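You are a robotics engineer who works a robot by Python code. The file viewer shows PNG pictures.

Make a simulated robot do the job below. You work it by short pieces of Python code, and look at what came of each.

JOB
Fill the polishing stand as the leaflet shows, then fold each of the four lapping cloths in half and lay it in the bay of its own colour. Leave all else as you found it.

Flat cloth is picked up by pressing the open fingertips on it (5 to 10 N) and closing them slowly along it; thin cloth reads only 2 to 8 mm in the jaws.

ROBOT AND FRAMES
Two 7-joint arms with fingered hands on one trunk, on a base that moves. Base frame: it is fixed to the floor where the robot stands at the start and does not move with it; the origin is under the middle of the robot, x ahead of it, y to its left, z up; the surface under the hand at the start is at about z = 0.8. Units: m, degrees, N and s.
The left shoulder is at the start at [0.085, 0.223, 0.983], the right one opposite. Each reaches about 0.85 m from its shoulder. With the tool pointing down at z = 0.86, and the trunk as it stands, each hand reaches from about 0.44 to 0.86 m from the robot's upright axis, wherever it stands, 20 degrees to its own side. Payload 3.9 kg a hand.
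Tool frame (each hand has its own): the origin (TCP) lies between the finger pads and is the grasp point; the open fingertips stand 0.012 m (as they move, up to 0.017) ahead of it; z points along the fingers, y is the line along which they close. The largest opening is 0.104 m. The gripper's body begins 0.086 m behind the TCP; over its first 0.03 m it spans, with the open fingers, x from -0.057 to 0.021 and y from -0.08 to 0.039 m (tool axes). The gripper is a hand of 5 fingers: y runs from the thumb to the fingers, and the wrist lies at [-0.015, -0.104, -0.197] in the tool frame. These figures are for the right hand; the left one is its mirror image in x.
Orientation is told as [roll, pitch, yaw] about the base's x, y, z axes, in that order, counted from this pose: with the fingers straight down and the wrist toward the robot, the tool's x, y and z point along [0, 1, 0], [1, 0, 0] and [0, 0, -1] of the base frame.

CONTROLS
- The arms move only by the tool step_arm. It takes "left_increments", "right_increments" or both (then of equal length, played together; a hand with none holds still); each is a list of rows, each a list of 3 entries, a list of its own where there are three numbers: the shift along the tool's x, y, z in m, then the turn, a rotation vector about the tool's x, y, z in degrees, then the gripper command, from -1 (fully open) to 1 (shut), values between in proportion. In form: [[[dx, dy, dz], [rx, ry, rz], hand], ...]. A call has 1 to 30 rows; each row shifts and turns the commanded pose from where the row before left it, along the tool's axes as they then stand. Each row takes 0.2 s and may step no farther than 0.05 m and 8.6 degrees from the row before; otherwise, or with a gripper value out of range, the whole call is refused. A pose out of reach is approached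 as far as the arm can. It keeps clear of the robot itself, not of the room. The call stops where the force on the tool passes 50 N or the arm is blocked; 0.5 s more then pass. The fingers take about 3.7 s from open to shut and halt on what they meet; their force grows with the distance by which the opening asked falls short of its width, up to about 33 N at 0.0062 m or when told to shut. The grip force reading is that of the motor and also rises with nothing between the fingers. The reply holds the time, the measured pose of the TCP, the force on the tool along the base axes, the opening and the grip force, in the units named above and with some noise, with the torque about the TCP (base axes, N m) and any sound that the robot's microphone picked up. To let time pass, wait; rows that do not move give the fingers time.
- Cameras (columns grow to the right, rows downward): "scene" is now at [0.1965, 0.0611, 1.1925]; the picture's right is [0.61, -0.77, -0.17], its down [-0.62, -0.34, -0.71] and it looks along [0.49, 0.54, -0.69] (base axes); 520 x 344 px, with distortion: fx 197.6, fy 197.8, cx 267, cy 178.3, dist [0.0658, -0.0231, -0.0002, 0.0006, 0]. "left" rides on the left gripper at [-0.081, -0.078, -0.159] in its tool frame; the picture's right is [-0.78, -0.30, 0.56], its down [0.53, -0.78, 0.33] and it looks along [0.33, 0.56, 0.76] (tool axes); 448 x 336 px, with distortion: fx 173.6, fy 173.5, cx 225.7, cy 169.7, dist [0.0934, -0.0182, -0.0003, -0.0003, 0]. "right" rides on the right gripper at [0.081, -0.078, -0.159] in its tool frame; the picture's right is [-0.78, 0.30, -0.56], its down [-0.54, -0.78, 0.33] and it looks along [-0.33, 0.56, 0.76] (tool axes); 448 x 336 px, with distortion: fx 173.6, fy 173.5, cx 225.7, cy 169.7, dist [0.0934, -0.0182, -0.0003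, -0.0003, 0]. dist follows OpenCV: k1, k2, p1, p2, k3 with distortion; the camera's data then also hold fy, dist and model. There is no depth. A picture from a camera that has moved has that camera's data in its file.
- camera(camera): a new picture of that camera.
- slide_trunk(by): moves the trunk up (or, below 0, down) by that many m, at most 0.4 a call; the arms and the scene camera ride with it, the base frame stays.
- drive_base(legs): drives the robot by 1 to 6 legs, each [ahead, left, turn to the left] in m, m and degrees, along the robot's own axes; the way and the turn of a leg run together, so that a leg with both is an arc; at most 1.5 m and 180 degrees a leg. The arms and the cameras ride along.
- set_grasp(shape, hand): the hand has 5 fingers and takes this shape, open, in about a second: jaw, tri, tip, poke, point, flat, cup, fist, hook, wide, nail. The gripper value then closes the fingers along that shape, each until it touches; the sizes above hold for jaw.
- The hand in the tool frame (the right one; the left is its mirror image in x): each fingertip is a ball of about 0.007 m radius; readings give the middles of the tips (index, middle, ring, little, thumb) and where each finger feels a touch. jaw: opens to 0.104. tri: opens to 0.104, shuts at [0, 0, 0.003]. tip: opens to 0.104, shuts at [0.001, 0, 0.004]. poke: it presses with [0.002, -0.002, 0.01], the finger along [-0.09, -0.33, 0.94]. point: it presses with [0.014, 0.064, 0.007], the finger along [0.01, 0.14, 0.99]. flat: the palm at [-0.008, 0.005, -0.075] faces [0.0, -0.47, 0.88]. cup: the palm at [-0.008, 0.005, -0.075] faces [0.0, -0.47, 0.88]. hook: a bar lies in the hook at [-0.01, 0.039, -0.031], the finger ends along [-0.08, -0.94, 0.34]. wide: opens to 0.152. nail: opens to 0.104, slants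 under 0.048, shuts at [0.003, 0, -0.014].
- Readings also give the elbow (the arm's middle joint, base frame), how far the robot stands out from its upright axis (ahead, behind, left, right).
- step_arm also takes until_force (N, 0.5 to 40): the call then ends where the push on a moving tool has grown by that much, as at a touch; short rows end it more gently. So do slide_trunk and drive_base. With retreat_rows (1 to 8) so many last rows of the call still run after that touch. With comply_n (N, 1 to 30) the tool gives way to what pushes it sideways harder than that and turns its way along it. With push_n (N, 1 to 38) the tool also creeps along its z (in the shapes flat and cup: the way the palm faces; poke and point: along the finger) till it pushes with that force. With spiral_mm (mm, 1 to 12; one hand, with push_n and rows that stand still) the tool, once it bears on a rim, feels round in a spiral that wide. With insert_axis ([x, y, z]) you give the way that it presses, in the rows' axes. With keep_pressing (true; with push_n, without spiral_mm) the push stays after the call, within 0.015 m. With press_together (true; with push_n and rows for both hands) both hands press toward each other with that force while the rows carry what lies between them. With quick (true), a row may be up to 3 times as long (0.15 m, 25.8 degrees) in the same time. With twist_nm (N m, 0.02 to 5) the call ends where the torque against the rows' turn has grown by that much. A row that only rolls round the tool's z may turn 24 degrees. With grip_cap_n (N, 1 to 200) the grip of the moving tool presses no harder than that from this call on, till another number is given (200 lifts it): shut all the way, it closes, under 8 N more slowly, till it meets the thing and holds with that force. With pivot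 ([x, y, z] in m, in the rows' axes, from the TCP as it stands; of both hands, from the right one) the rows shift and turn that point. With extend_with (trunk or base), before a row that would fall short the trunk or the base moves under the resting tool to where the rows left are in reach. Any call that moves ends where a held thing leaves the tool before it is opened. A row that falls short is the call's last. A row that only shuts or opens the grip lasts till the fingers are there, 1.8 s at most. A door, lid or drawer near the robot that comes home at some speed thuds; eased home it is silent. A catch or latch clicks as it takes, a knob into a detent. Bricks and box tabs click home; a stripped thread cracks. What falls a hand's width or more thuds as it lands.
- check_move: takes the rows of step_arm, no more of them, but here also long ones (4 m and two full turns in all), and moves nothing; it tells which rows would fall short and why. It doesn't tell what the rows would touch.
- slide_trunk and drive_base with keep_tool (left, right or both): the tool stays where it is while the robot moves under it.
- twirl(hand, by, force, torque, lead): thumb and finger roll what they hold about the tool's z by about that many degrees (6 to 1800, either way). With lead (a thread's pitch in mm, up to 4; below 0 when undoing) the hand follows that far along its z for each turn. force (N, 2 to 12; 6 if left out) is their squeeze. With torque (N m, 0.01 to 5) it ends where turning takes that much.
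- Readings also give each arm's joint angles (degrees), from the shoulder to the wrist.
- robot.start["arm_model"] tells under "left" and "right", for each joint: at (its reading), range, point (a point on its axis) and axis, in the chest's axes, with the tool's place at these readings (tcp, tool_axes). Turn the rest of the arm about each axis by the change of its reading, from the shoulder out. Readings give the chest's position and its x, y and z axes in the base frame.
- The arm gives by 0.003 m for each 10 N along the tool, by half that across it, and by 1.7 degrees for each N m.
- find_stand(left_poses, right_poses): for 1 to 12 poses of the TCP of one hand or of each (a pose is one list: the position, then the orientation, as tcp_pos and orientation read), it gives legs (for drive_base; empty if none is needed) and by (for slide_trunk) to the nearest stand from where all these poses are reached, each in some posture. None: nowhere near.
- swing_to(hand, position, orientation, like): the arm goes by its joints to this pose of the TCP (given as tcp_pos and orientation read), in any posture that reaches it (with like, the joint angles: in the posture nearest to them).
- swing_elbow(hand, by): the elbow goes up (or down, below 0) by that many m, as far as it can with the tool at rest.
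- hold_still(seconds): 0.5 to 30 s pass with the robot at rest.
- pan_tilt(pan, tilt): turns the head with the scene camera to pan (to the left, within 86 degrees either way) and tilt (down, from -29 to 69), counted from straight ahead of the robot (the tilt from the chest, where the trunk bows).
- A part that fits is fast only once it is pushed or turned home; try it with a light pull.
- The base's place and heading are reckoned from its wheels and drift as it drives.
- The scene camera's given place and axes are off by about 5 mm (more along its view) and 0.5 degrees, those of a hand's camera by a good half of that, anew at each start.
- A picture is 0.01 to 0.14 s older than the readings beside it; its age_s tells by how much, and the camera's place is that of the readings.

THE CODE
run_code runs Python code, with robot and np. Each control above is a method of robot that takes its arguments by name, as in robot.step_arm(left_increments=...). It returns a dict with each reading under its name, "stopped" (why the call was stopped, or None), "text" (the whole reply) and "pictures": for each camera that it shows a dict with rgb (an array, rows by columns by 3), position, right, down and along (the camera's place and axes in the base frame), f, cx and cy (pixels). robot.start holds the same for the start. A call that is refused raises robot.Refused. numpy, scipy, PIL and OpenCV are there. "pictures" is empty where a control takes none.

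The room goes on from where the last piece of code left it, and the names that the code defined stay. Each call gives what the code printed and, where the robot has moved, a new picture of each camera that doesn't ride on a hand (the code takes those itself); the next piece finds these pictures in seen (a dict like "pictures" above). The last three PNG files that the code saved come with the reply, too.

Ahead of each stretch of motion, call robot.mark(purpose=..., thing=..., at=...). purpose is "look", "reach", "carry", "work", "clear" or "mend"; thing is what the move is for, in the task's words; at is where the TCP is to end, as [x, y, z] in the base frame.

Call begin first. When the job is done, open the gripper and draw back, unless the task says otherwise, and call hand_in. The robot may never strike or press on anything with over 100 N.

Request:
begin()

```text
The code runs in /workdir/runs/start0.
clock: 0.0
left_tcp_pos: [0.3912, 0.4135, 1.0449]
left_orientation: [-0.1, 0.1, -0.1]
left_ft_force: [0.0, 0.0, 0.0]
left_torque: [0.0, 0.0, 0.0]
left_finger_gap: 0.1037
left_gripper_force: 0.1
left_shape: jaw
left_fingertips: [[-0.0058, 0.0582, 0.0034], [0.0112, 0.0593, 0.0036], [0.0284, 0.0604, -0.0004], [0.0436, 0.0576, -0.0191], [0.0002, -0.0591, 0.0019]]
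left_joint angles: [43.2, 106.6, 13.4, 111.8, 106.8, -87.6, 24.7]
left_elbow: [0.056, 0.536, 1.079]
right_tcp_pos: [0.4364, 0.0214, 1.0464]
right_orientation: [-0.1, 0.1, 0.0]
right_ft_force: [0.0, 0.0, 0.0]
right_torque: [0.0, 0.0, 0.0]
right_finger_gap: 0.1037
right_gripper_force: 0.1
right_shape: jaw
right_fingertips: [[0.0052, 0.0585, 0.0031], [-0.0109, 0.0591, 0.0035], [-0.0285, 0.058, 0.0001], [-0.0426, 0.0572, -0.0196], [-0.0004, -0.0591, 0.0017]]
right_joint angles: [146.9, 16.1, -84.3, 102.7, -84.0, 95.7, -92.9]
right_elbow: [0.322, -0.295, 1.198]
trunk travel left (down, up): [-0.118, 0.274]
robot x, y, heading: [-0.0018, -0.0006, -0.2]
stands out: [0.51, 0.44, 0.61, 0.35]
chest position: [0.0473, 0.0019, 0.9933]
chest axes: [[0.9647, -0.0005, -0.2633], [0.0, 1.0, -0.0019], [0.2633, 0.0018, 0.9647]]
head pan, tilt: [39.5, 32.0]
at 0 s; pictures: scene
```

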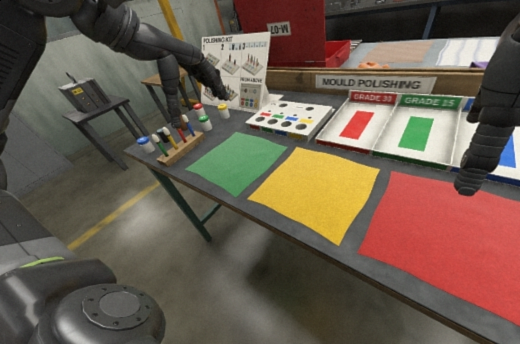

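```python
import numpy as np, cv2
from PIL import Image
print(robot.start.keys())
print(robot.start['arm_model'])
def save(p,name,s=2):
    im=Image.fromarray(p['rgb']); im=im.resize((im.width*s,im.height*s),Image.LANCZOS); im.save(name)
P={}
for c in ['scene','left','right']:
    r=robot.camera(camera=c)
    p=r['pictures'][c]; P[c]=p
    print(c,{k:v for k,v in p.items() if k!='rgb'})
    save(p,c+'.png',3 if c=='scene' else 2)
print(r.keys())
```

```text
dict_keys(['stopped', 'text', 'clock', 'left_tcp_pos', 'left_orientation', 'left_ft_force', 'left_torque', 'left_finger_gap', 'left_gripper_force', 'left_shape', 'left_fingertips', 'left_joint angles', 'left_elbow', 'right_tcp_pos', 'right_orientation', 'right_ft_force', 'right_torque', 'right_finger_gap', 'right_gripper_force', 'right_shape', 'right_fingertips', 'right_joint angles', 'right_elbow', 'trunk travel left (down, up)', 'robot x, y, heading', 'stands out', 'chest position', 'chest axes', 'head pan, tilt', 'pictures', 'arm_model'])
{'left': {'at': [43.25, 106.63, 13.44, 111.81, 106.78, -87.62, 24.68], 'range': [[-66.0, 170.0], [-23.0, 147.0], [-147.0, 147.0], [2.0, 144.0], [-164.0, 164.0], [-115.0, 115.0], [-172.0, 172.0]], 'point': [[0.0385, 0.1517, 0.0006], [0.0385, 0.2212, 0.0008], [0.0191, 0.3153, 0.0214], [-0.0149, 0.5336, 0.0861], [0.0425, 0.5103, 0.1632], [0.1634, 0.4242, 0.3054], [0.2069, 0.4242, 0.2718]], 'axis': [[0.0005, -1.0, -0.0018], [0.7275, -0.0009, 0.6861], [0.1968, -0.9577, -0.21], [0.8084, 0.2797, -0.518], [-0.5882, 0.4188, -0.6918], [-0.2558, -0.9079, -0.332], [-0.7909, -0.0009, 0.6119]], 'slides': [False, False, False, False, False, False, False], 'tcp': [0.3161, 0.4095, 0.1426], 'tool_axes': [[0.0004, 1.0, 0.002], [0.9647, -0.0009, 0.2634], [0.2634, 0.0018, -0.9647]]}, 'right': {'at':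 [146.91, 16.14, -84.35, 102.75, -83.99, 95.74, -92.89], 'range': [[-66.0, 170.0], [-23.0, 147.0], [-147.0, 147.0], [2.0, 144.0], [-164.0, 164.0], [-115.0, 115.0], [-172.0, 172.0]], 'point': [[0.0387, -0.1554, 0.0001], [0.0387, -0.2249, -0.0001], [0.0902, -0.2524, 0.0791], [0.2116, -0.2973, 0.2694], [0.2173, -0.2024, 0.2963], [0.2071, 0.0019, 0.3174], [0.2506, 0.002, 0.2838]], 'axis': [[0.0005, -1.0, -0.0018], [0.8385, 0.0014, -0.5449], [0.5235, -0.2793, 0.8049], [-0.8493, -0.096, 0.5191], [-0.0495, 0.9935, 0.1027], [-0.6116, 0.0512, -0.7895], [0.7906, 0.002, -0.6123]], 'slides': [False, False, False, False, False, False, False], 'tcp': [0.3597, 0.0173, 0.1546], 'tool_axes': [[-0.0011, 1.0, 0.0018], [0.9648, 0.0006, 0.2629], [0.2629, 0.002, -0.9648]]}}
scene {'position': array([0.1965, 0.0611, 1.1925]), 'right': array([ 0.6131, -0.7724, -0.1659]), 'down': array([-0.6184, -0.3385, -0.7092]), 'along': array([ 0.4916,  0.5374, -0.6852]), 'f': 197.6, 'cx': 267.0, 'cy': 178.3, 'fy': 197.8, 'dist': array([ 0.0658, -0.0231, -0.0002,  0.0006,  0.    ]), 'model': 'radial', 'age_s': 0.03}
left {'position': array([0.3127, 0.3332, 1.2042]), 'right': array([-0.2971, -0.7771, -0.5549]), 'down': array([-0.777 ,  0.5345, -0.3324]), 'along': array([ 0.5549,  0.3325, -0.7626]), 'f': 173.6, 'cx': 225.7, 'cy': 169.7, 'fy': 173.5, 'dist': array([ 0.0934, -0.0182, -0.0003, -0.0003,  0.    ]), 'model': 'radial', 'age_s': 0.034}
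right {'position': array([0.3593, 0.1017, 1.2056]), 'right': array([ 0.2978, -0.775 ,  0.5575]), 'down': array([-0.7769, -0.5361, -0.3302]), 'along': array([ 0.5548, -0.3348, -0.7617]), 'f': 173.6, 'cx': 225.7, 'cy': 169.7, 'fy': 173.5, 'dist': array([ 0.0934, -0.0182, -0.0003, -0.0003,  0.    ]), 'model': 'radial', 'age_s': 0.019}
dict_keys(['stopped', 'text', 'taken', 'pictures'])
at 0 s; pictures: scene.png, left.png, right.png
```

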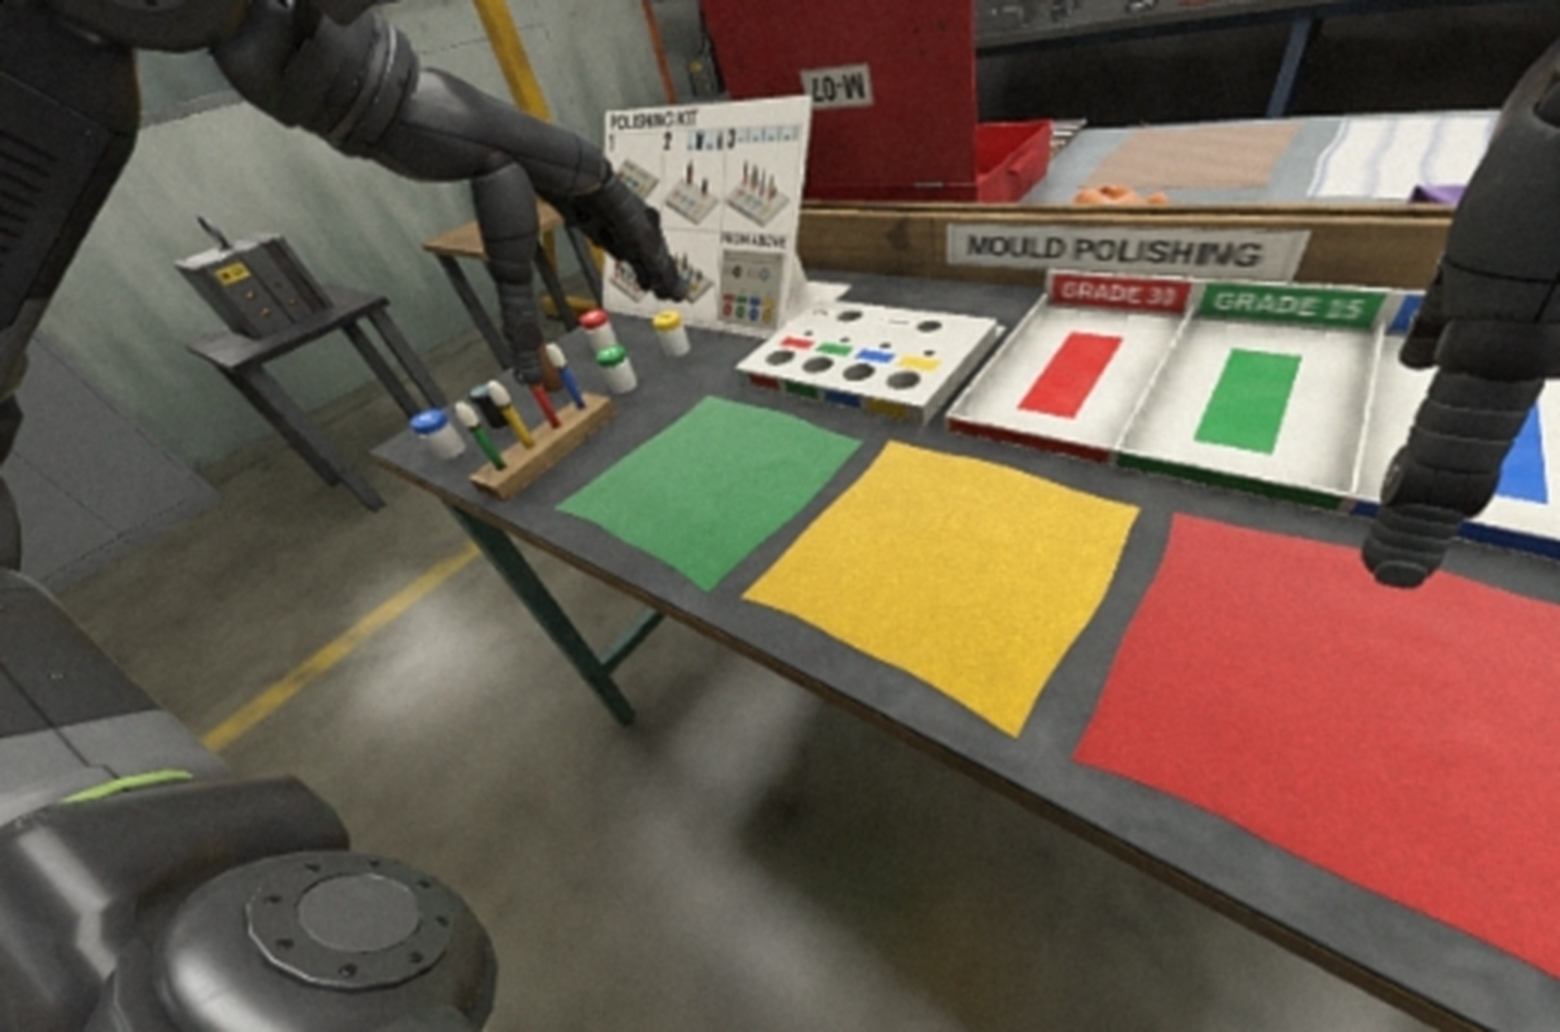

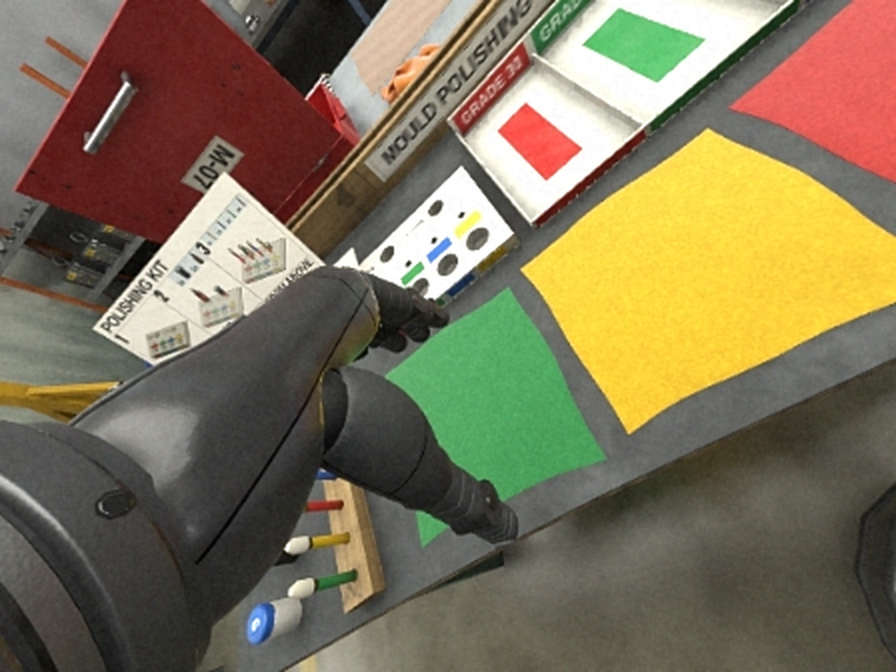

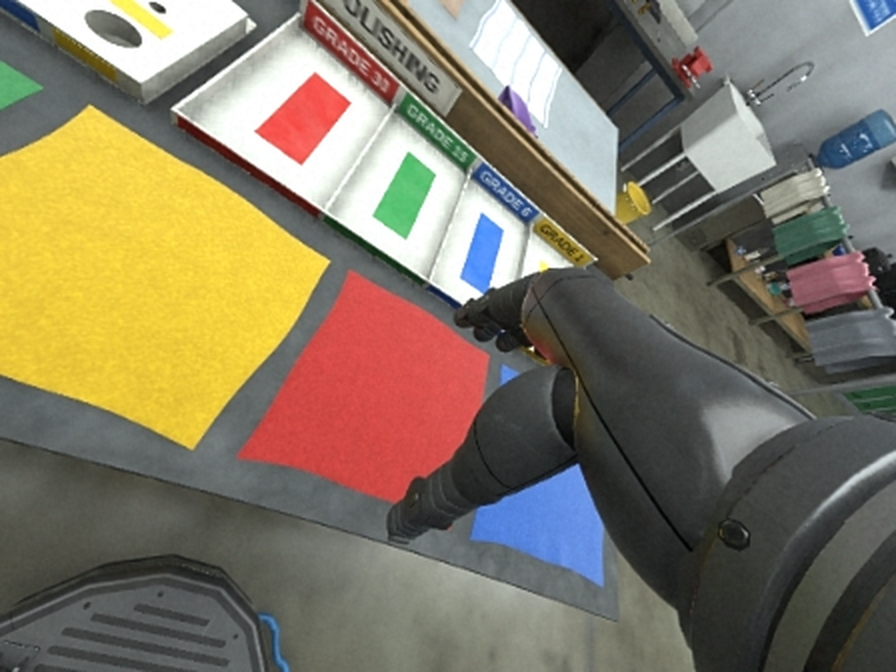

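```python
def K(p): return np.array([[p['f'],0,p['cx']],[0,p.get('fy',p['f']),p['cy']],[0,0,1.]])
def Rc(p):
    R=np.stack([p['right'],p['down'],p['along']],1)
    u,s,v=np.linalg.svd(R); return u@v
def ray(p,uv):
    uv=np.array(uv,float).reshape(-1,1,2)
    n=cv2.undistortPointsIter(uv,K(p),np.array(p['dist'],float),None,None,(cv2.TERM_CRITERIA_COUNT|cv2.TERM_CRITERIA_EPS,100,1e-9)).reshape(-1,2)
    d=np.c_[n,np.ones(len(n))]@Rc(p).T
    return d/np.linalg.norm(d,axis=1)[:,None]
def onz(p,uv,z):
    d=ray(p,uv); o=np.array(p['position']); t=(z-o[2])/d[:,2]
    return (o+d*t[:,None]).squeeze()
def proj(p,X):
    X=np.array(X,float).reshape(-1,3); Y=(X-np.array(p['position']))@Rc(p)
    uv,_=cv2.projectPoints(Y,np.zeros(3),np.zeros(3),K(p),np.array(p['dist'],float))
    return uv.reshape(-1,2).squeeze()
def tri(*pairs):
    A=np.zeros((3,3));b=np.zeros(3);L=[]
    for p,uv in pairs:
        d=ray(p,uv)[0];o=np.array(p['position']);M=np.eye(3)-np.outer(d,d);A+=M;b+=M@o;L.append((M,o))
    x=np.linalg.solve(A,b)
    return x,[round(float(np.linalg.norm(M@(x-o))),4) for M,o in L]
def crop(p,box,name,s=6,grid=True):
    x0,y0,x1,y1=box
    im=Image.fromarray(p['rgb']).crop(box).resize(((x1-x0)*s,(y1-y0)*s),Image.BICUBIC)
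    if grid:
        from PIL import ImageDraw
        d=ImageDraw.Draw(im); st=10 if (x1-x0)<160 else 20
        for x in range((x0//st+1)*st,x1,st):
            X=(x-x0+.5)*s; d.line([X,0,X,8],fill=(255,0,255)); d.text((X+2,8),str(x),fill=(255,0,255))
        for y in range((y0//st+1)*st,y1,st):
            Y=(y-y0+.5)*s; d.line([0,Y,8,Y],fill=(255,0,255)); d.text((10,Y-5),str(y),fill=(255,0,255))
    im.save(name)
def ortho(p,xr,yr,z,name=None,res=0.001,grid=0.05):
    xs=np.arange(xr[1],xr[0],-res); ys=np.arange(yr[1],yr[0],-res)
    X,Y=np.meshgrid(xs,ys,indexing='ij')
    pts=np.c_[X.ravel(),Y.ravel(),np.full(X.size,z)]
    Yc=(pts-np.array(p['position']))@Rc(p)
    uv=proj(p,pts).reshape(X.shape+(2,)).astype(np.float32)
    bad=((Yc[:,2]<0.02)|(np.hypot(Yc[:,0],Yc[:,1])/np.maximum(Yc[:,2],1e-6)>1.75)).reshape(X.shape)
    uv[bad]=-10
    im=cv2.remap(p['rgb'],uv[...,0],uv[...,1],cv2.INTER_CUBIC)
    if name:
        o=im.copy()
        if grid:
            for x in np.arange(np.ceil(xr[0]/grid)*grid,xr[1],grid):
                r=int(round((xr[1]-x)/res)); o[r:r+1,::4]=(0,255,255); cv2.putText(o,'%.2f'%x,(2,r-2),0,0.4,(255,0,255),1)
            for y in np.arange(np.ceil(yr[0]/grid)*grid,yr[1],grid):
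                c=int(round((yr[1]-y)/res)); o[::4,c:c+1]=(0,255,255); cv2.putText(o,'%.2f'%y,(c+2,12),0,0.4,(255,0,255),1)
        Image.fromarray(o).save(name)
    return im
P0=dict(P)
S,L,R=P['scene'],P['left'],P['right']
# yellow corners
print(tri((S,(888/3-.33,440/3-.33)),(L,(522/2-.25,270/2-.25)),(R,(90/2-.25,105/2-.25))))
print(tri((S,(1139/3-.33,508/3-.33)),(L,(709/2-.25,128/2-.25)),(R,(330/2-.25,262/2-.25))))
print(tri((S,(1018/3-.33,738/3-.33)),(R,(193/2-.25,449/2-.25))))
print(tri((S,(743/3-.33,597/3-.33)),(L,(629/2-.25,434/2-.25))))
print(tri((S,(1173/3-.33,514/3-.33)),(L,(730/2-.25,107/2-.25)),(R,(350/2-.25,270/2-.25))))
crop(S,(190,20,290,120),'a.png',10)
crop(L,(40,80,180,200),'b.png',8)
crop(S,(125,90,345,180),'c.png',7)
```

```text
(array([0.6293109 , 0.36705006, 0.81320629]), [0.0004, 0.0012, 0.0008])
(array([0.6359389 , 0.12377729, 0.81368036]), [0.0009, 0.0005, 0.001])
(array([0.39438575, 0.1189151 , 0.80656867]), [0.0003, 0.0003])
(array([0.3858942, 0.3634606, 0.8061657]), [0.0019, 0.0019])
(array([0.64252779, 0.09943391, 0.81320284]), [0.0019, 0.0011, 0.0017])
at 0 s; pictures: a.png, b.png, c.png
```

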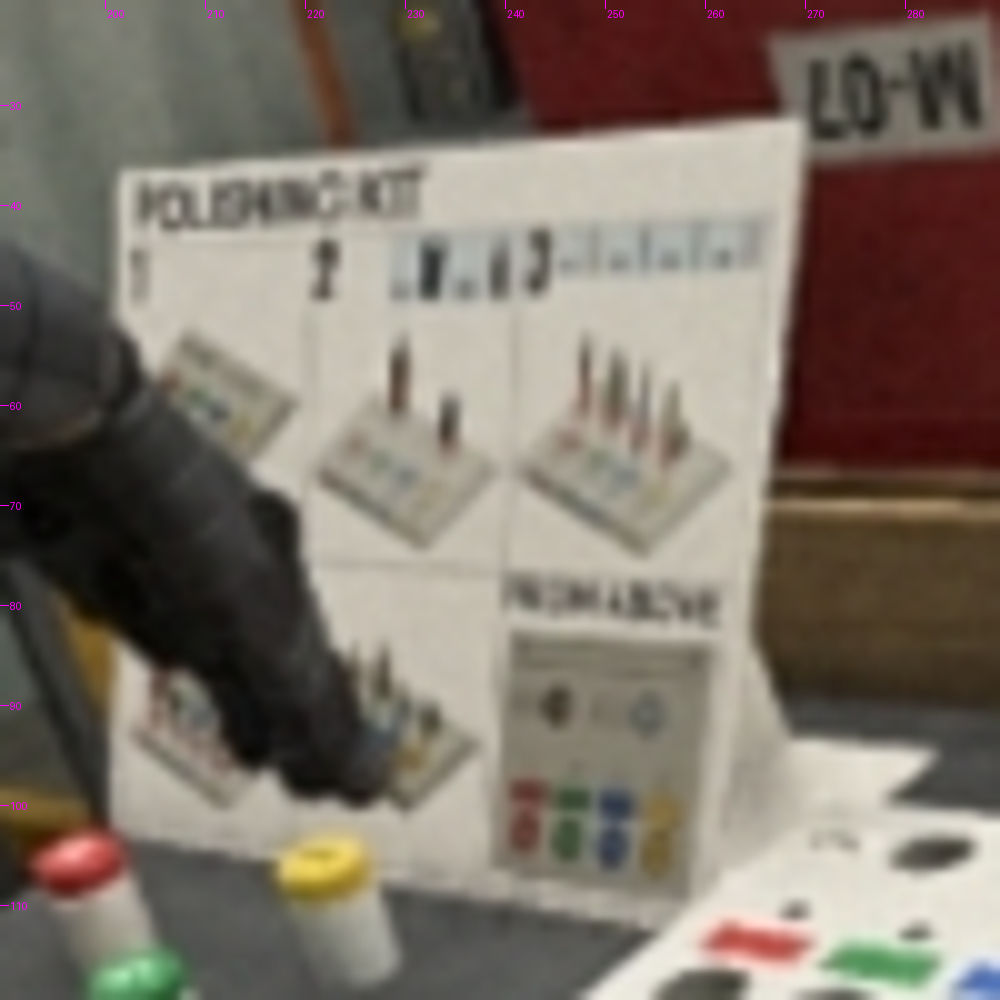

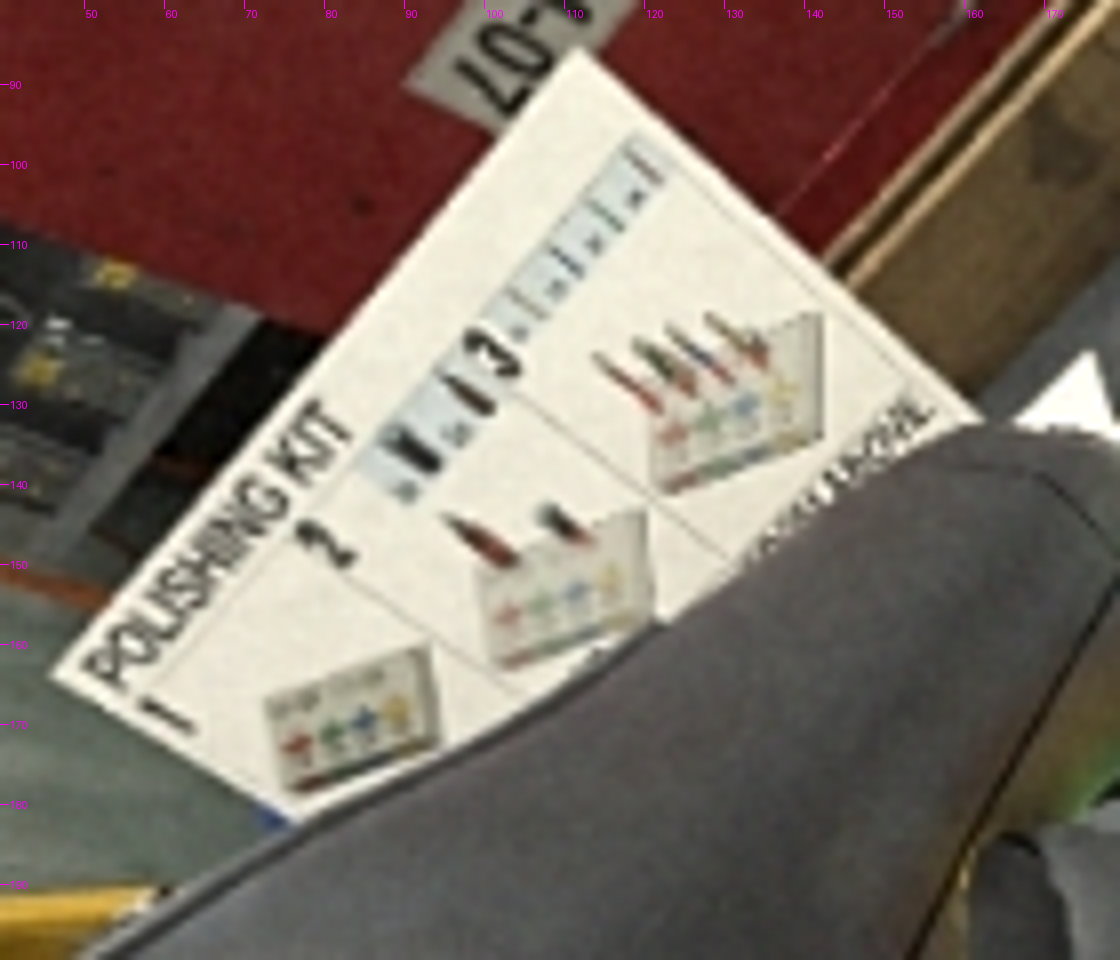

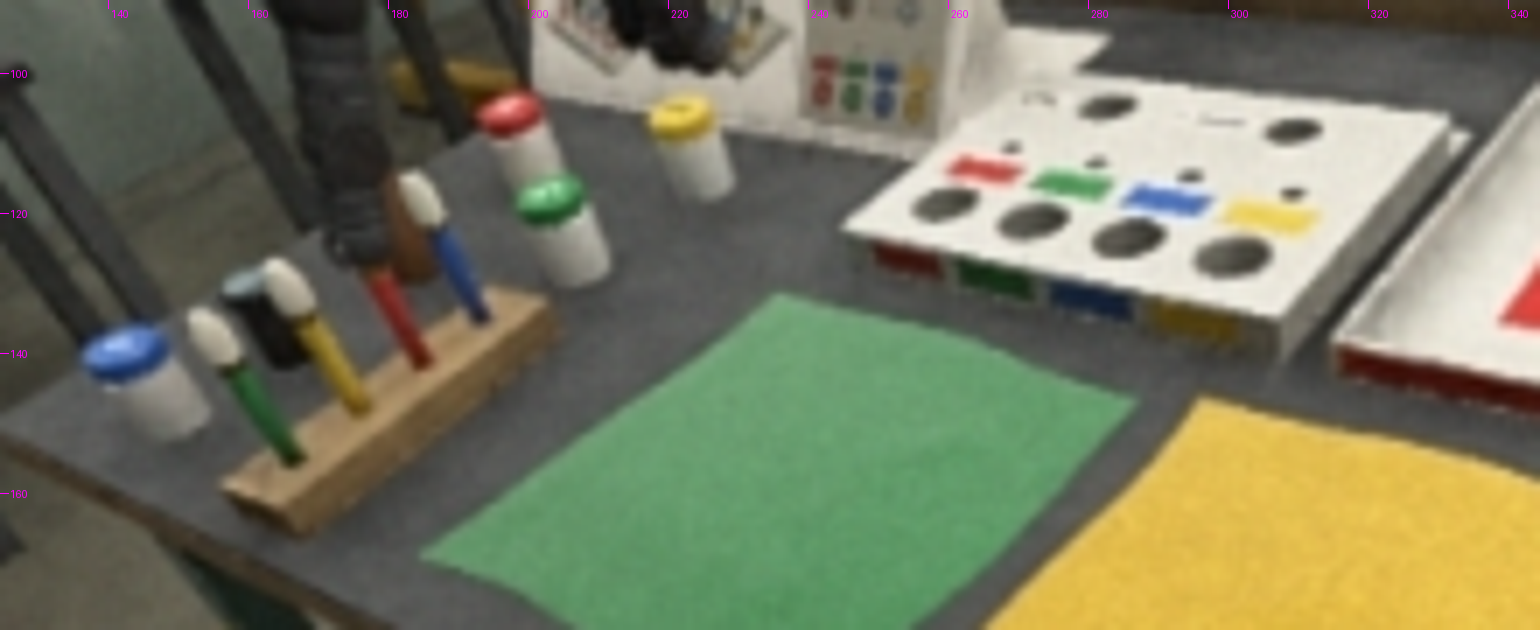

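```python
ortho(S,(0.25,1.05),(-0.2,1.05),0.805,'a.png',res=0.001)
ortho(L,(0.25,1.05),(-0.2,1.05),0.805,'b.png',res=0.001)
ortho(R,(0.25,1.05),(-0.65,0.6),0.805,'c.png',res=0.001)
```

```text
at 0 s; pictures: a.png, b.png, c.png
```

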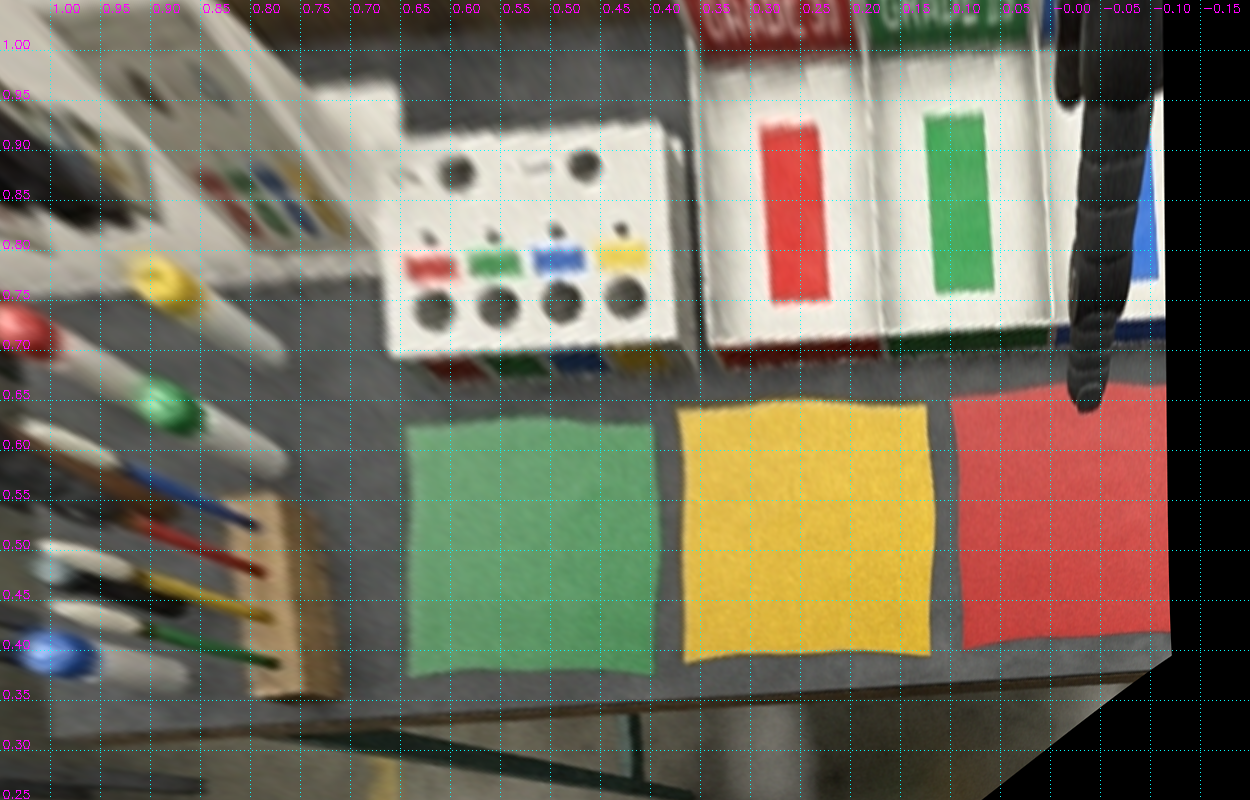

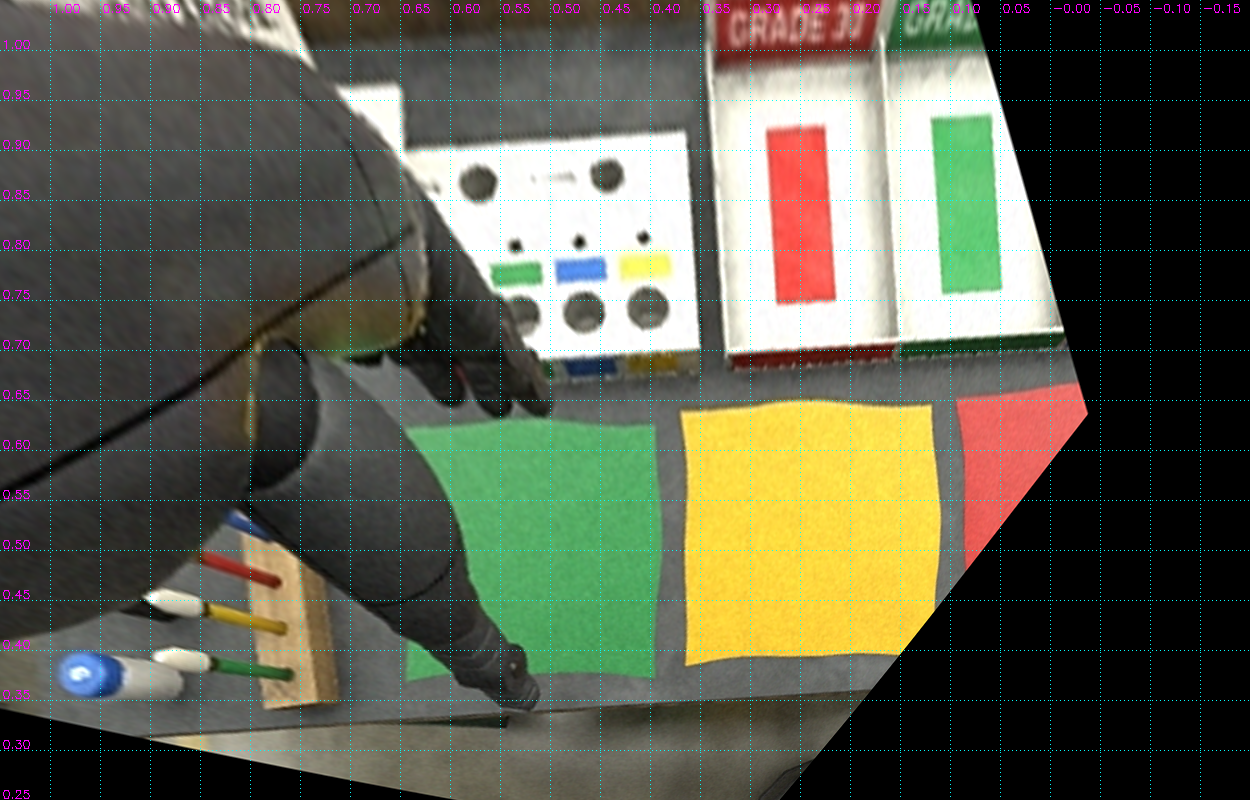

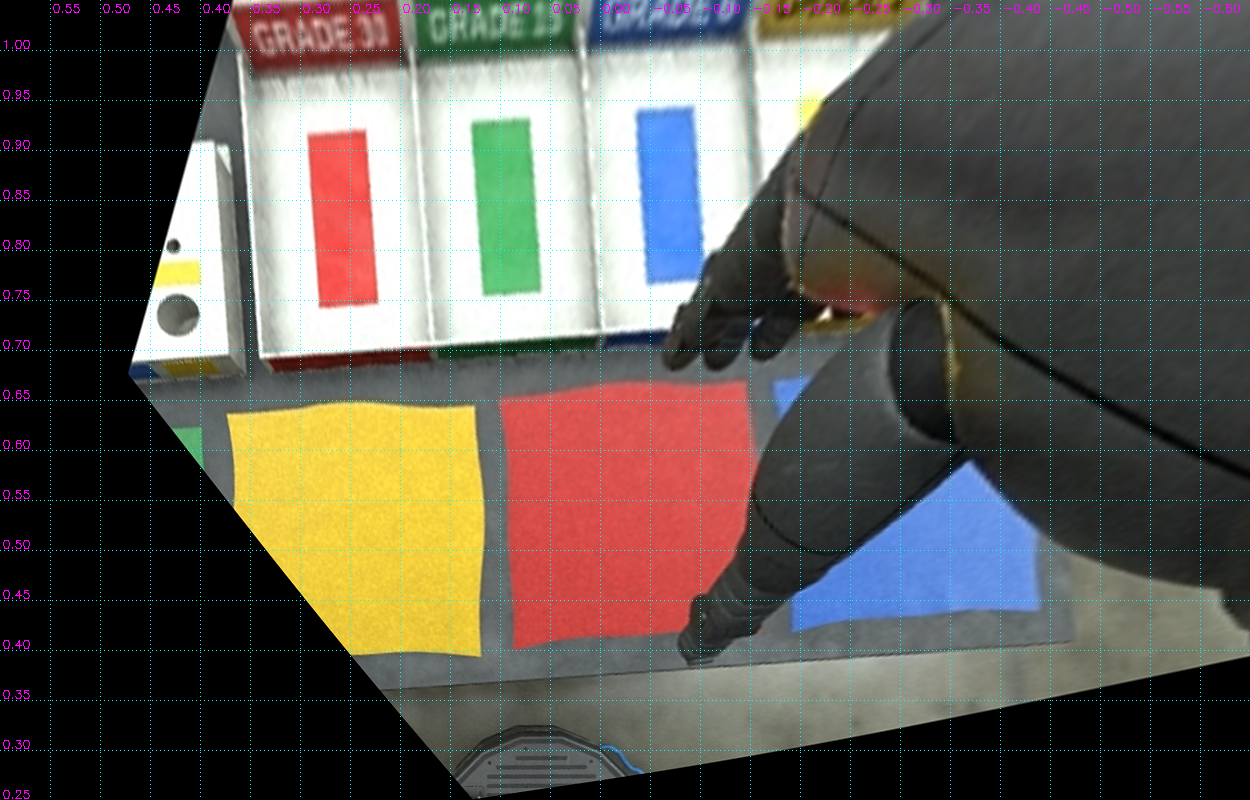

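```python
crop(S,(125,95,235,175),'a.png',12)
crop(L,(110,225,210,335),'b.png',10)
crop(L,(170,75,270,160),'c.png',10)
def s7(u,v): return (125+u/7-.5,90+v/7-.5)
def l2(u,v): return (u/2-.25,v/2-.25)
print('hole Y',tri((S,s7(1233,257)),(L,l2(477,238)),(R,l2(113,29))))
print('hole B',tri((S,s7(1128,238)),(L,l2(448,263))))
print('rear R',tri((S,s7(1293,131)),(L,l2(436,207))))
print('rear L',tri((S,s7(1108,107)),(L,l2(387,254))))
print('blue lid',tri((S,s7(126,347)),(L,l2(258,624))))
print('green tip',tri((S,s7(197,313)),(L,l2(289,593))))
print('green foot',tri((S,s7(295,460)),(L,l2(353,576))))
print('yellow foot',tri((S,s7(362,410)),(L,l2(347,538))))
print('red foot',tri((S,s7(425,365)),(L,l2(340,505))))
print('leaflet TR',tri((S,(269.5,31.3)),(L,(111.6,85))))
print('leaflet TL',tri((S,(201,36.3)),(L,(45.5,163.8))))
```

```text
hole Y (array([0.70504739, 0.39550179, 0.83804076]), [0.0015, 0.0014, 0.0018])
hole B (array([0.70252703, 0.45295194, 0.83806516]), [0.0009, 0.0009])
rear R (array([0.82844193, 0.43247933, 0.83739121]), [0.0006, 0.0006])
rear L (array([0.8267568 , 0.55469008, 0.83331158]), [0.0004, 0.0004])
blue lid (array([0.36961053, 0.87584499, 0.85828457]), [0.0037, 0.0037])
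green tip (array([0.37405292, 0.74160596, 0.91136474]), [0.0034, 0.0034])
green foot (array([0.3733783 , 0.7369758 , 0.82836073]), [0.0028, 0.0028])
yellow foot (array([0.4161877 , 0.74049104, 0.82935097]), [0.0023, 0.0023])
red foot (array([0.46186813, 0.75321993, 0.82460659]), [0.0021, 0.0021])
leaflet TR (array([0.90687919, 0.64105703, 1.06229405]), [0.001, 0.001])
leaflet TL (array([0.89826861, 1.05432984, 1.05903593]), [0.0001, 0.0001])
at 0 s; pictures: a.png, b.png, c.png
```

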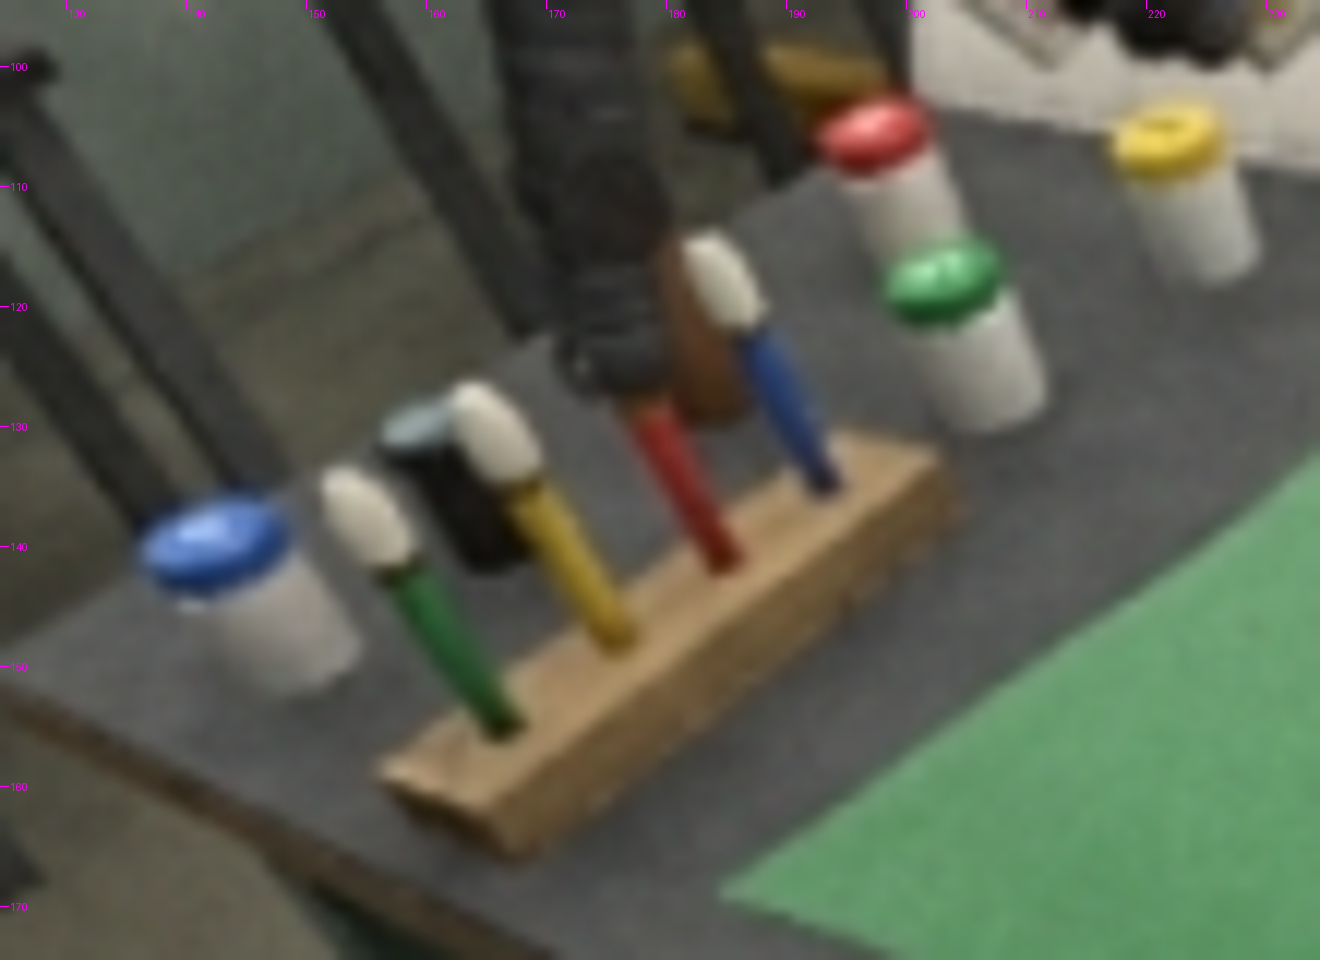

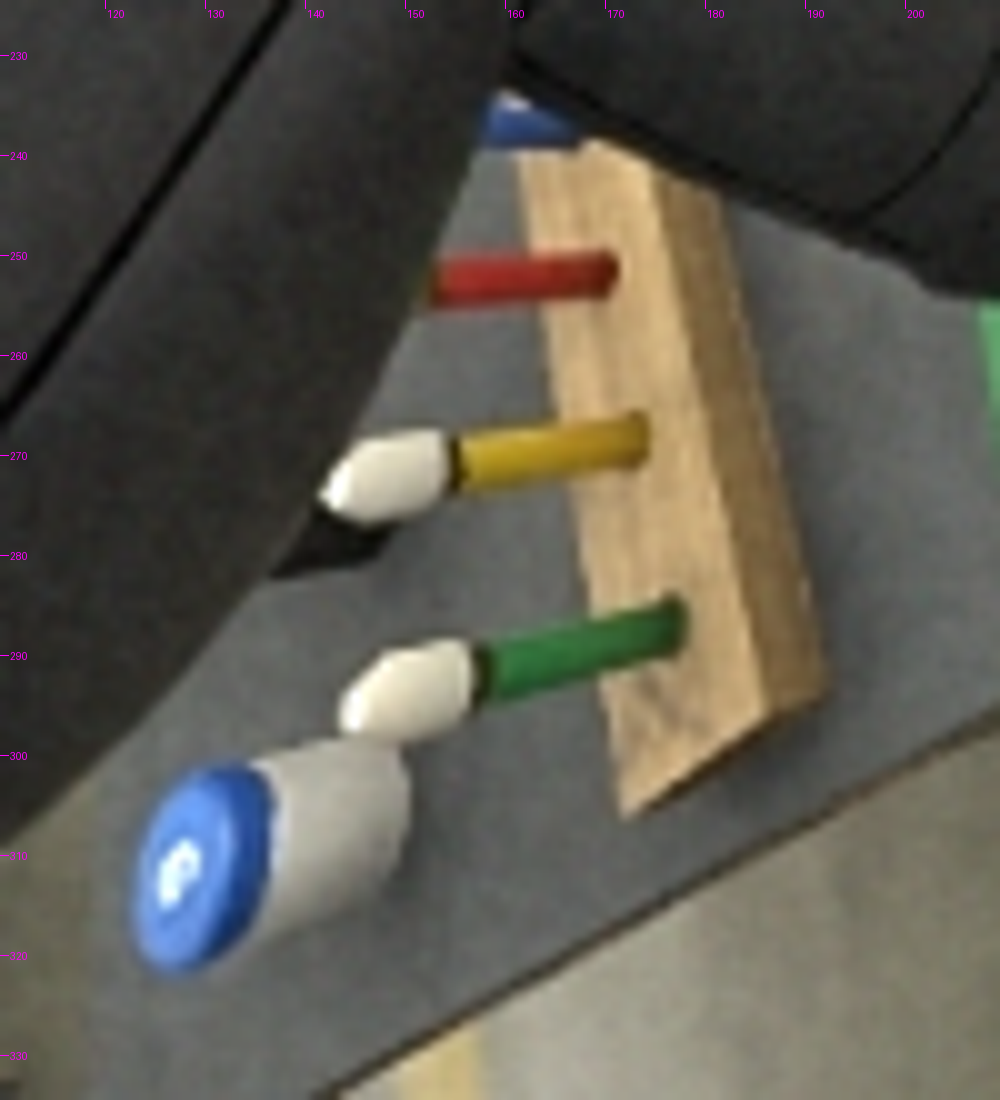

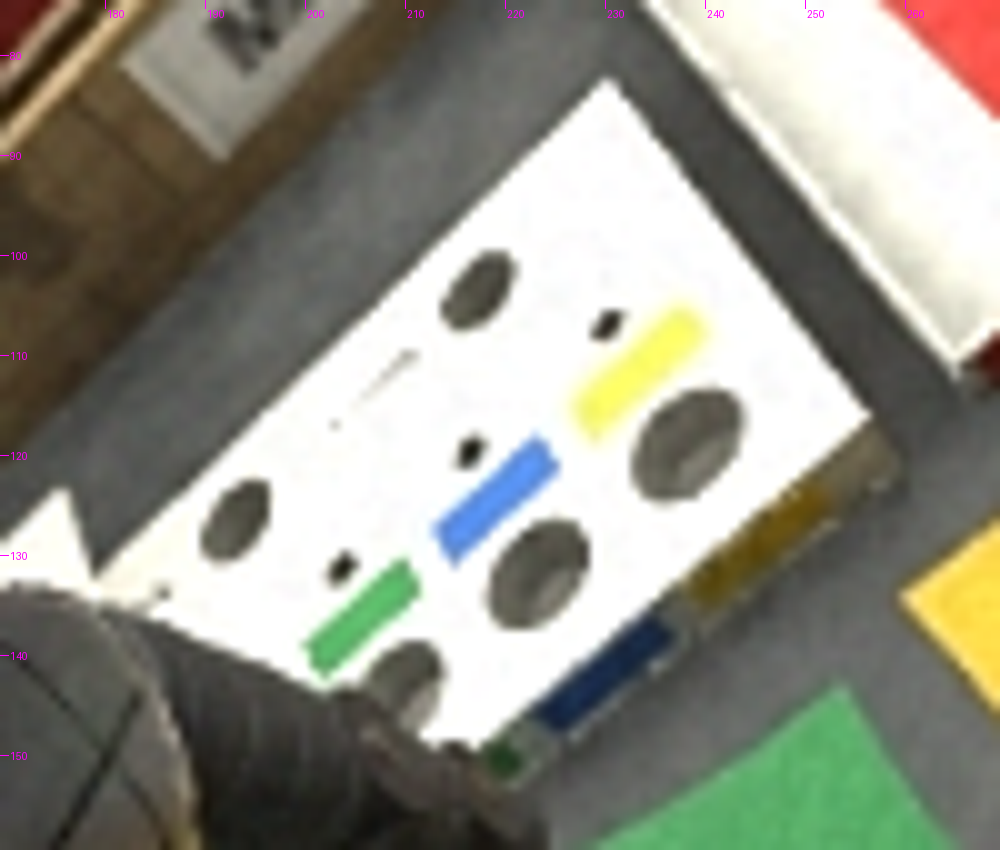

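```python
poses=[[0.375,0.88,0.85,0,0,20],[0.53,0.885,0.87,0,0,20],[0.66,0.89,0.85,0,0,20],[0.373,0.74,0.89,0,0,20],[0.83,0.555,0.88,0,0,0],[0.83,0.43,0.87,0,0,0],[0.705,0.395,0.86,0,0,0],[0.83,0.43,0.97,0,0,0],[0.373,0.74,1.0,0,0,20]]
r=robot.find_stand(left_poses=poses); print(r['text'])
for yaw in (-45,-90,45):
    pp=[p[:5]+[yaw] for p in poses]
    r=robot.find_stand(left_poses=pp); print(yaw,r['text'])
```

```text
legs: [[0.225, 0.225, 0.0]]
by: 0.0
-45 legs: [[0.225, 0.3, 0.0]]
by: 0.0
-90 legs: [[0.375, 0.375, 0.0]]
by: 0.2
45 legs: [[0.225, 0.225, 0.0]]
by: 0.0
at 0 s; pictures: scene
```

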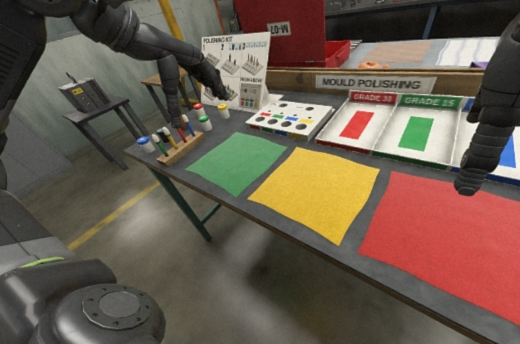

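```python
from scipy.spatial.transform import Rotation as Rot
from scipy.optimize import least_squares
R0=np.array([[0,1,0],[1,0,0],[0,0,-1.]]).T
def ori2R(o): return Rot.from_euler('xyz',o,degrees=True).as_matrix()@R0
def R2ori(R): return Rot.from_matrix(R@R0.T).as_euler('xyz',degrees=True)
AM=robot.start['arm_model']
def fk(h,q,full=False):
    m=AM[h]; R=np.eye(3); t=np.zeros(3); pts=[]
    for i in range(7):
        a=np.array(m['axis'][i]); a/=np.linalg.norm(a); p=np.array(m['point'][i])
        pts.append(R@p+t)
        Ri=Rot.from_rotvec(a*np.radians(q[i]-m['at'][i])).as_matrix()
        t=R@(p-Ri@p)+t; R=R@Ri
    pos=R@np.array(m['tcp'])+t; Rt=R@np.array(m['tool_axes']).T
    return (pos,Rt,pts) if full else (pos,Rt)
st=robot.start
def chest(s): return np.array(s['chest position']),np.array(s['chest axes']).T
cp,cR=chest(st)
for h in ('left','right'):
    p,Rr=fk(h,st[h+'_joint angles']); print(cp+cR@p,R2ori(cR@Rr),st[h+'_tcp_pos'])
def ik(h,pos,Rg,cp,cR,q0,w=0.0005):
    rg=np.array(AM[h]['range']); pc=cR.T@(np.array(pos)-cp); Rc_=cR.T@Rg
    q0=np.clip(q0,rg[:,0]+3.1,rg[:,1]-3.1)
    def f(q):
        p,Rr=fk(h,q)
        return np.r_[p-pc,0.2*Rot.from_matrix(Rr@Rc_.T).as_rotvec(),w*np.radians(q-q0)]
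    s=least_squares(f,q0,bounds=(rg[:,0]+3,rg[:,1]-3),x_scale=50,max_nfev=60)
    return s.x,np.linalg.norm(s.fun[:6])
def chest_at(x,y,hd,dz=0):
    Rz=Rot.from_euler('z',hd,degrees=True).as_matrix()
    return np.array([x,y,dz])+Rz@(cp-np.array([-0.0018,-0.0006,0])),Rz@cR
qL=np.array(st['left_joint angles'])
for base in [(0.03,0.42,4),(0.06,0.45,4),(0.10,0.42,4)]:
    c,Rr=chest_at(*base); print('base',base)
    for p in poses:
        out=[]
        for yaw in (-60,-30,0,30,60):
            q,e=ik('left',p[:3],ori2R([0,0,yaw]),c,Rr,qL); out.append('%.3f(el%3d)'%(e,q[3]))
        print(p[:3],out)
```

```text
[0.38994969 0.41143555 1.0463406 ] [-0.07619151  0.07011268 -0.04835418] [0.3912, 0.4135, 1.0449]
[0.43496197 0.01983056 1.04797034] [0.0768665  0.01248418 0.09027744] [0.4364, 0.0214, 1.0464]
base (0.03, 0.42, 4)
[0.375, 0.88, 0.85] ['0.000(el106)', '0.000(el118)', '0.000(el129)', '0.000(el137)', '0.000(el138)']
[0.53, 0.885, 0.87] ['0.000(el 76)', '0.000(el 92)', '0.000(el104)', '0.000(el110)', '0.000(el107)']
[0.66, 0.89, 0.85] ['0.000(el 24)', '0.000(el 58)', '0.000(el 74)', '0.000(el 80)', '0.000(el 75)']
[0.373, 0.74, 0.89] ['0.000(el127)', '0.000(el137)', '0.017(el140)', '0.026(el140)', '0.012(el140)']
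[0.83, 0.555, 0.88] ['0.123(el 70)', '0.109(el 75)', '0.114(el 80)', '0.137(el 83)', '0.170(el 85)']
[0.83, 0.43, 0.87] ['0.177(el 83)', '0.170(el 86)', '0.181(el 90)', '0.205(el 92)', '0.235(el 93)']
[0.705, 0.395, 0.86] ['0.123(el 94)', '0.123(el 99)', '0.141(el103)', '0.170(el105)', '0.203(el105)']
[0.83, 0.43, 0.97] ['0.179(el 81)', '0.172(el 85)', '0.183(el 88)', '0.208(el 91)', '0.240(el 92)']
[0.373, 0.74, 1.0] ['0.000(el116)', '0.000(el125)', '0.000(el132)', '0.000(el134)', '0.000(el131)']
base (0.06, 0.45, 4)
[0.375, 0.88, 0.85] ['0.000(el116)', '0.000(el127)', '0.000(el137)', '0.015(el140)', '0.017(el140)']
[0.53, 0.885, 0.87] ['0.000(el 88)', '0.000(el102)', '0.000(el113)', '0.000(el119)', '0.000(el116)']
[0.66, 0.89, 0.85] ['0.000(el 52)', '0.000(el 73)', '0.000(el 86)', '0.000(el 91)', '0.000(el 86)']
[0.373, 0.74, 0.89] ['0.000(el135)', '0.014(el140)', '0.041(el140)', '0.047(el140)', '0.029(el140)']
[0.83, 0.555, 0.88] ['0.113(el 75)', '0.102(el 80)', '0.110(el 85)', '0.136(el 88)', '0.169(el 89)']
[0.83, 0.43, 0.87] ['0.174(el 87)', '0.170(el 91)', '0.182(el 94)', '0.207(el 96)', '0.238(el 97)']
[0.705, 0.395, 0.86] ['0.128(el 99)', '0.130(el104)', '0.150(el107)', '0.180(el109)', '0.213(el109)']
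[0.83, 0.43, 0.97] ['0.176(el 85)', '0.172(el 89)', '0.184(el 92)', '0.211(el 95)', '0.243(el 95)']
[0.373, 0.74, 1.0] ['0.000(el123)', '0.000(el131)', '0.000(el137)', '0.000(el139)', '0.000(el135)']
base (0.1, 0.42, 4)
[0.375, 0.88, 0.85] ['0.000(el114)', '0.000(el125)', '0.000(el136)', '0.014(el140)', '0.024(el140)']
[0.53, 0.885, 0.87] ['0.000(el 91)', '0.000(el104)', '0.000(el116)', '0.000(el122)', '0.000(el121)']
[0.66, 0.89, 0.85] ['0.000(el 59)', '0.000(el 78)', '0.000(el 92)', '0.000(el 97)', '0.000(el 94)']
[0.373, 0.74, 0.89] ['0.000(el136)', '0.019(el140)', '0.049(el140)', '0.064(el140)', '0.053(el140)']
[0.83, 0.555, 0.88] ['0.076(el 73)', '0.063(el 79)', '0.073(el 85)', '0.100(el 89)', '0.134(el 91)']
[0.83, 0.43, 0.87] ['0.133(el 87)', '0.129(el 91)', '0.143(el 95)', '0.170(el 98)', '0.203(el 98)']
[0.705, 0.395, 0.86] ['0.090(el101)', '0.093(el106)', '0.116(el110)', '0.148(el112)', '0.182(el111)']
[0.83, 0.43, 0.97] ['0.138(el 85)', '0.133(el 89)', '0.147(el 94)', '0.175(el 96)', '0.209(el 97)']
[0.373, 0.74, 1.0] ['0.000(el124)', '0.000(el132)', '0.000(el139)', '0.004(el140)', '0.000(el139)']
at 0 s; pictures: none, as the robot has not moved
```

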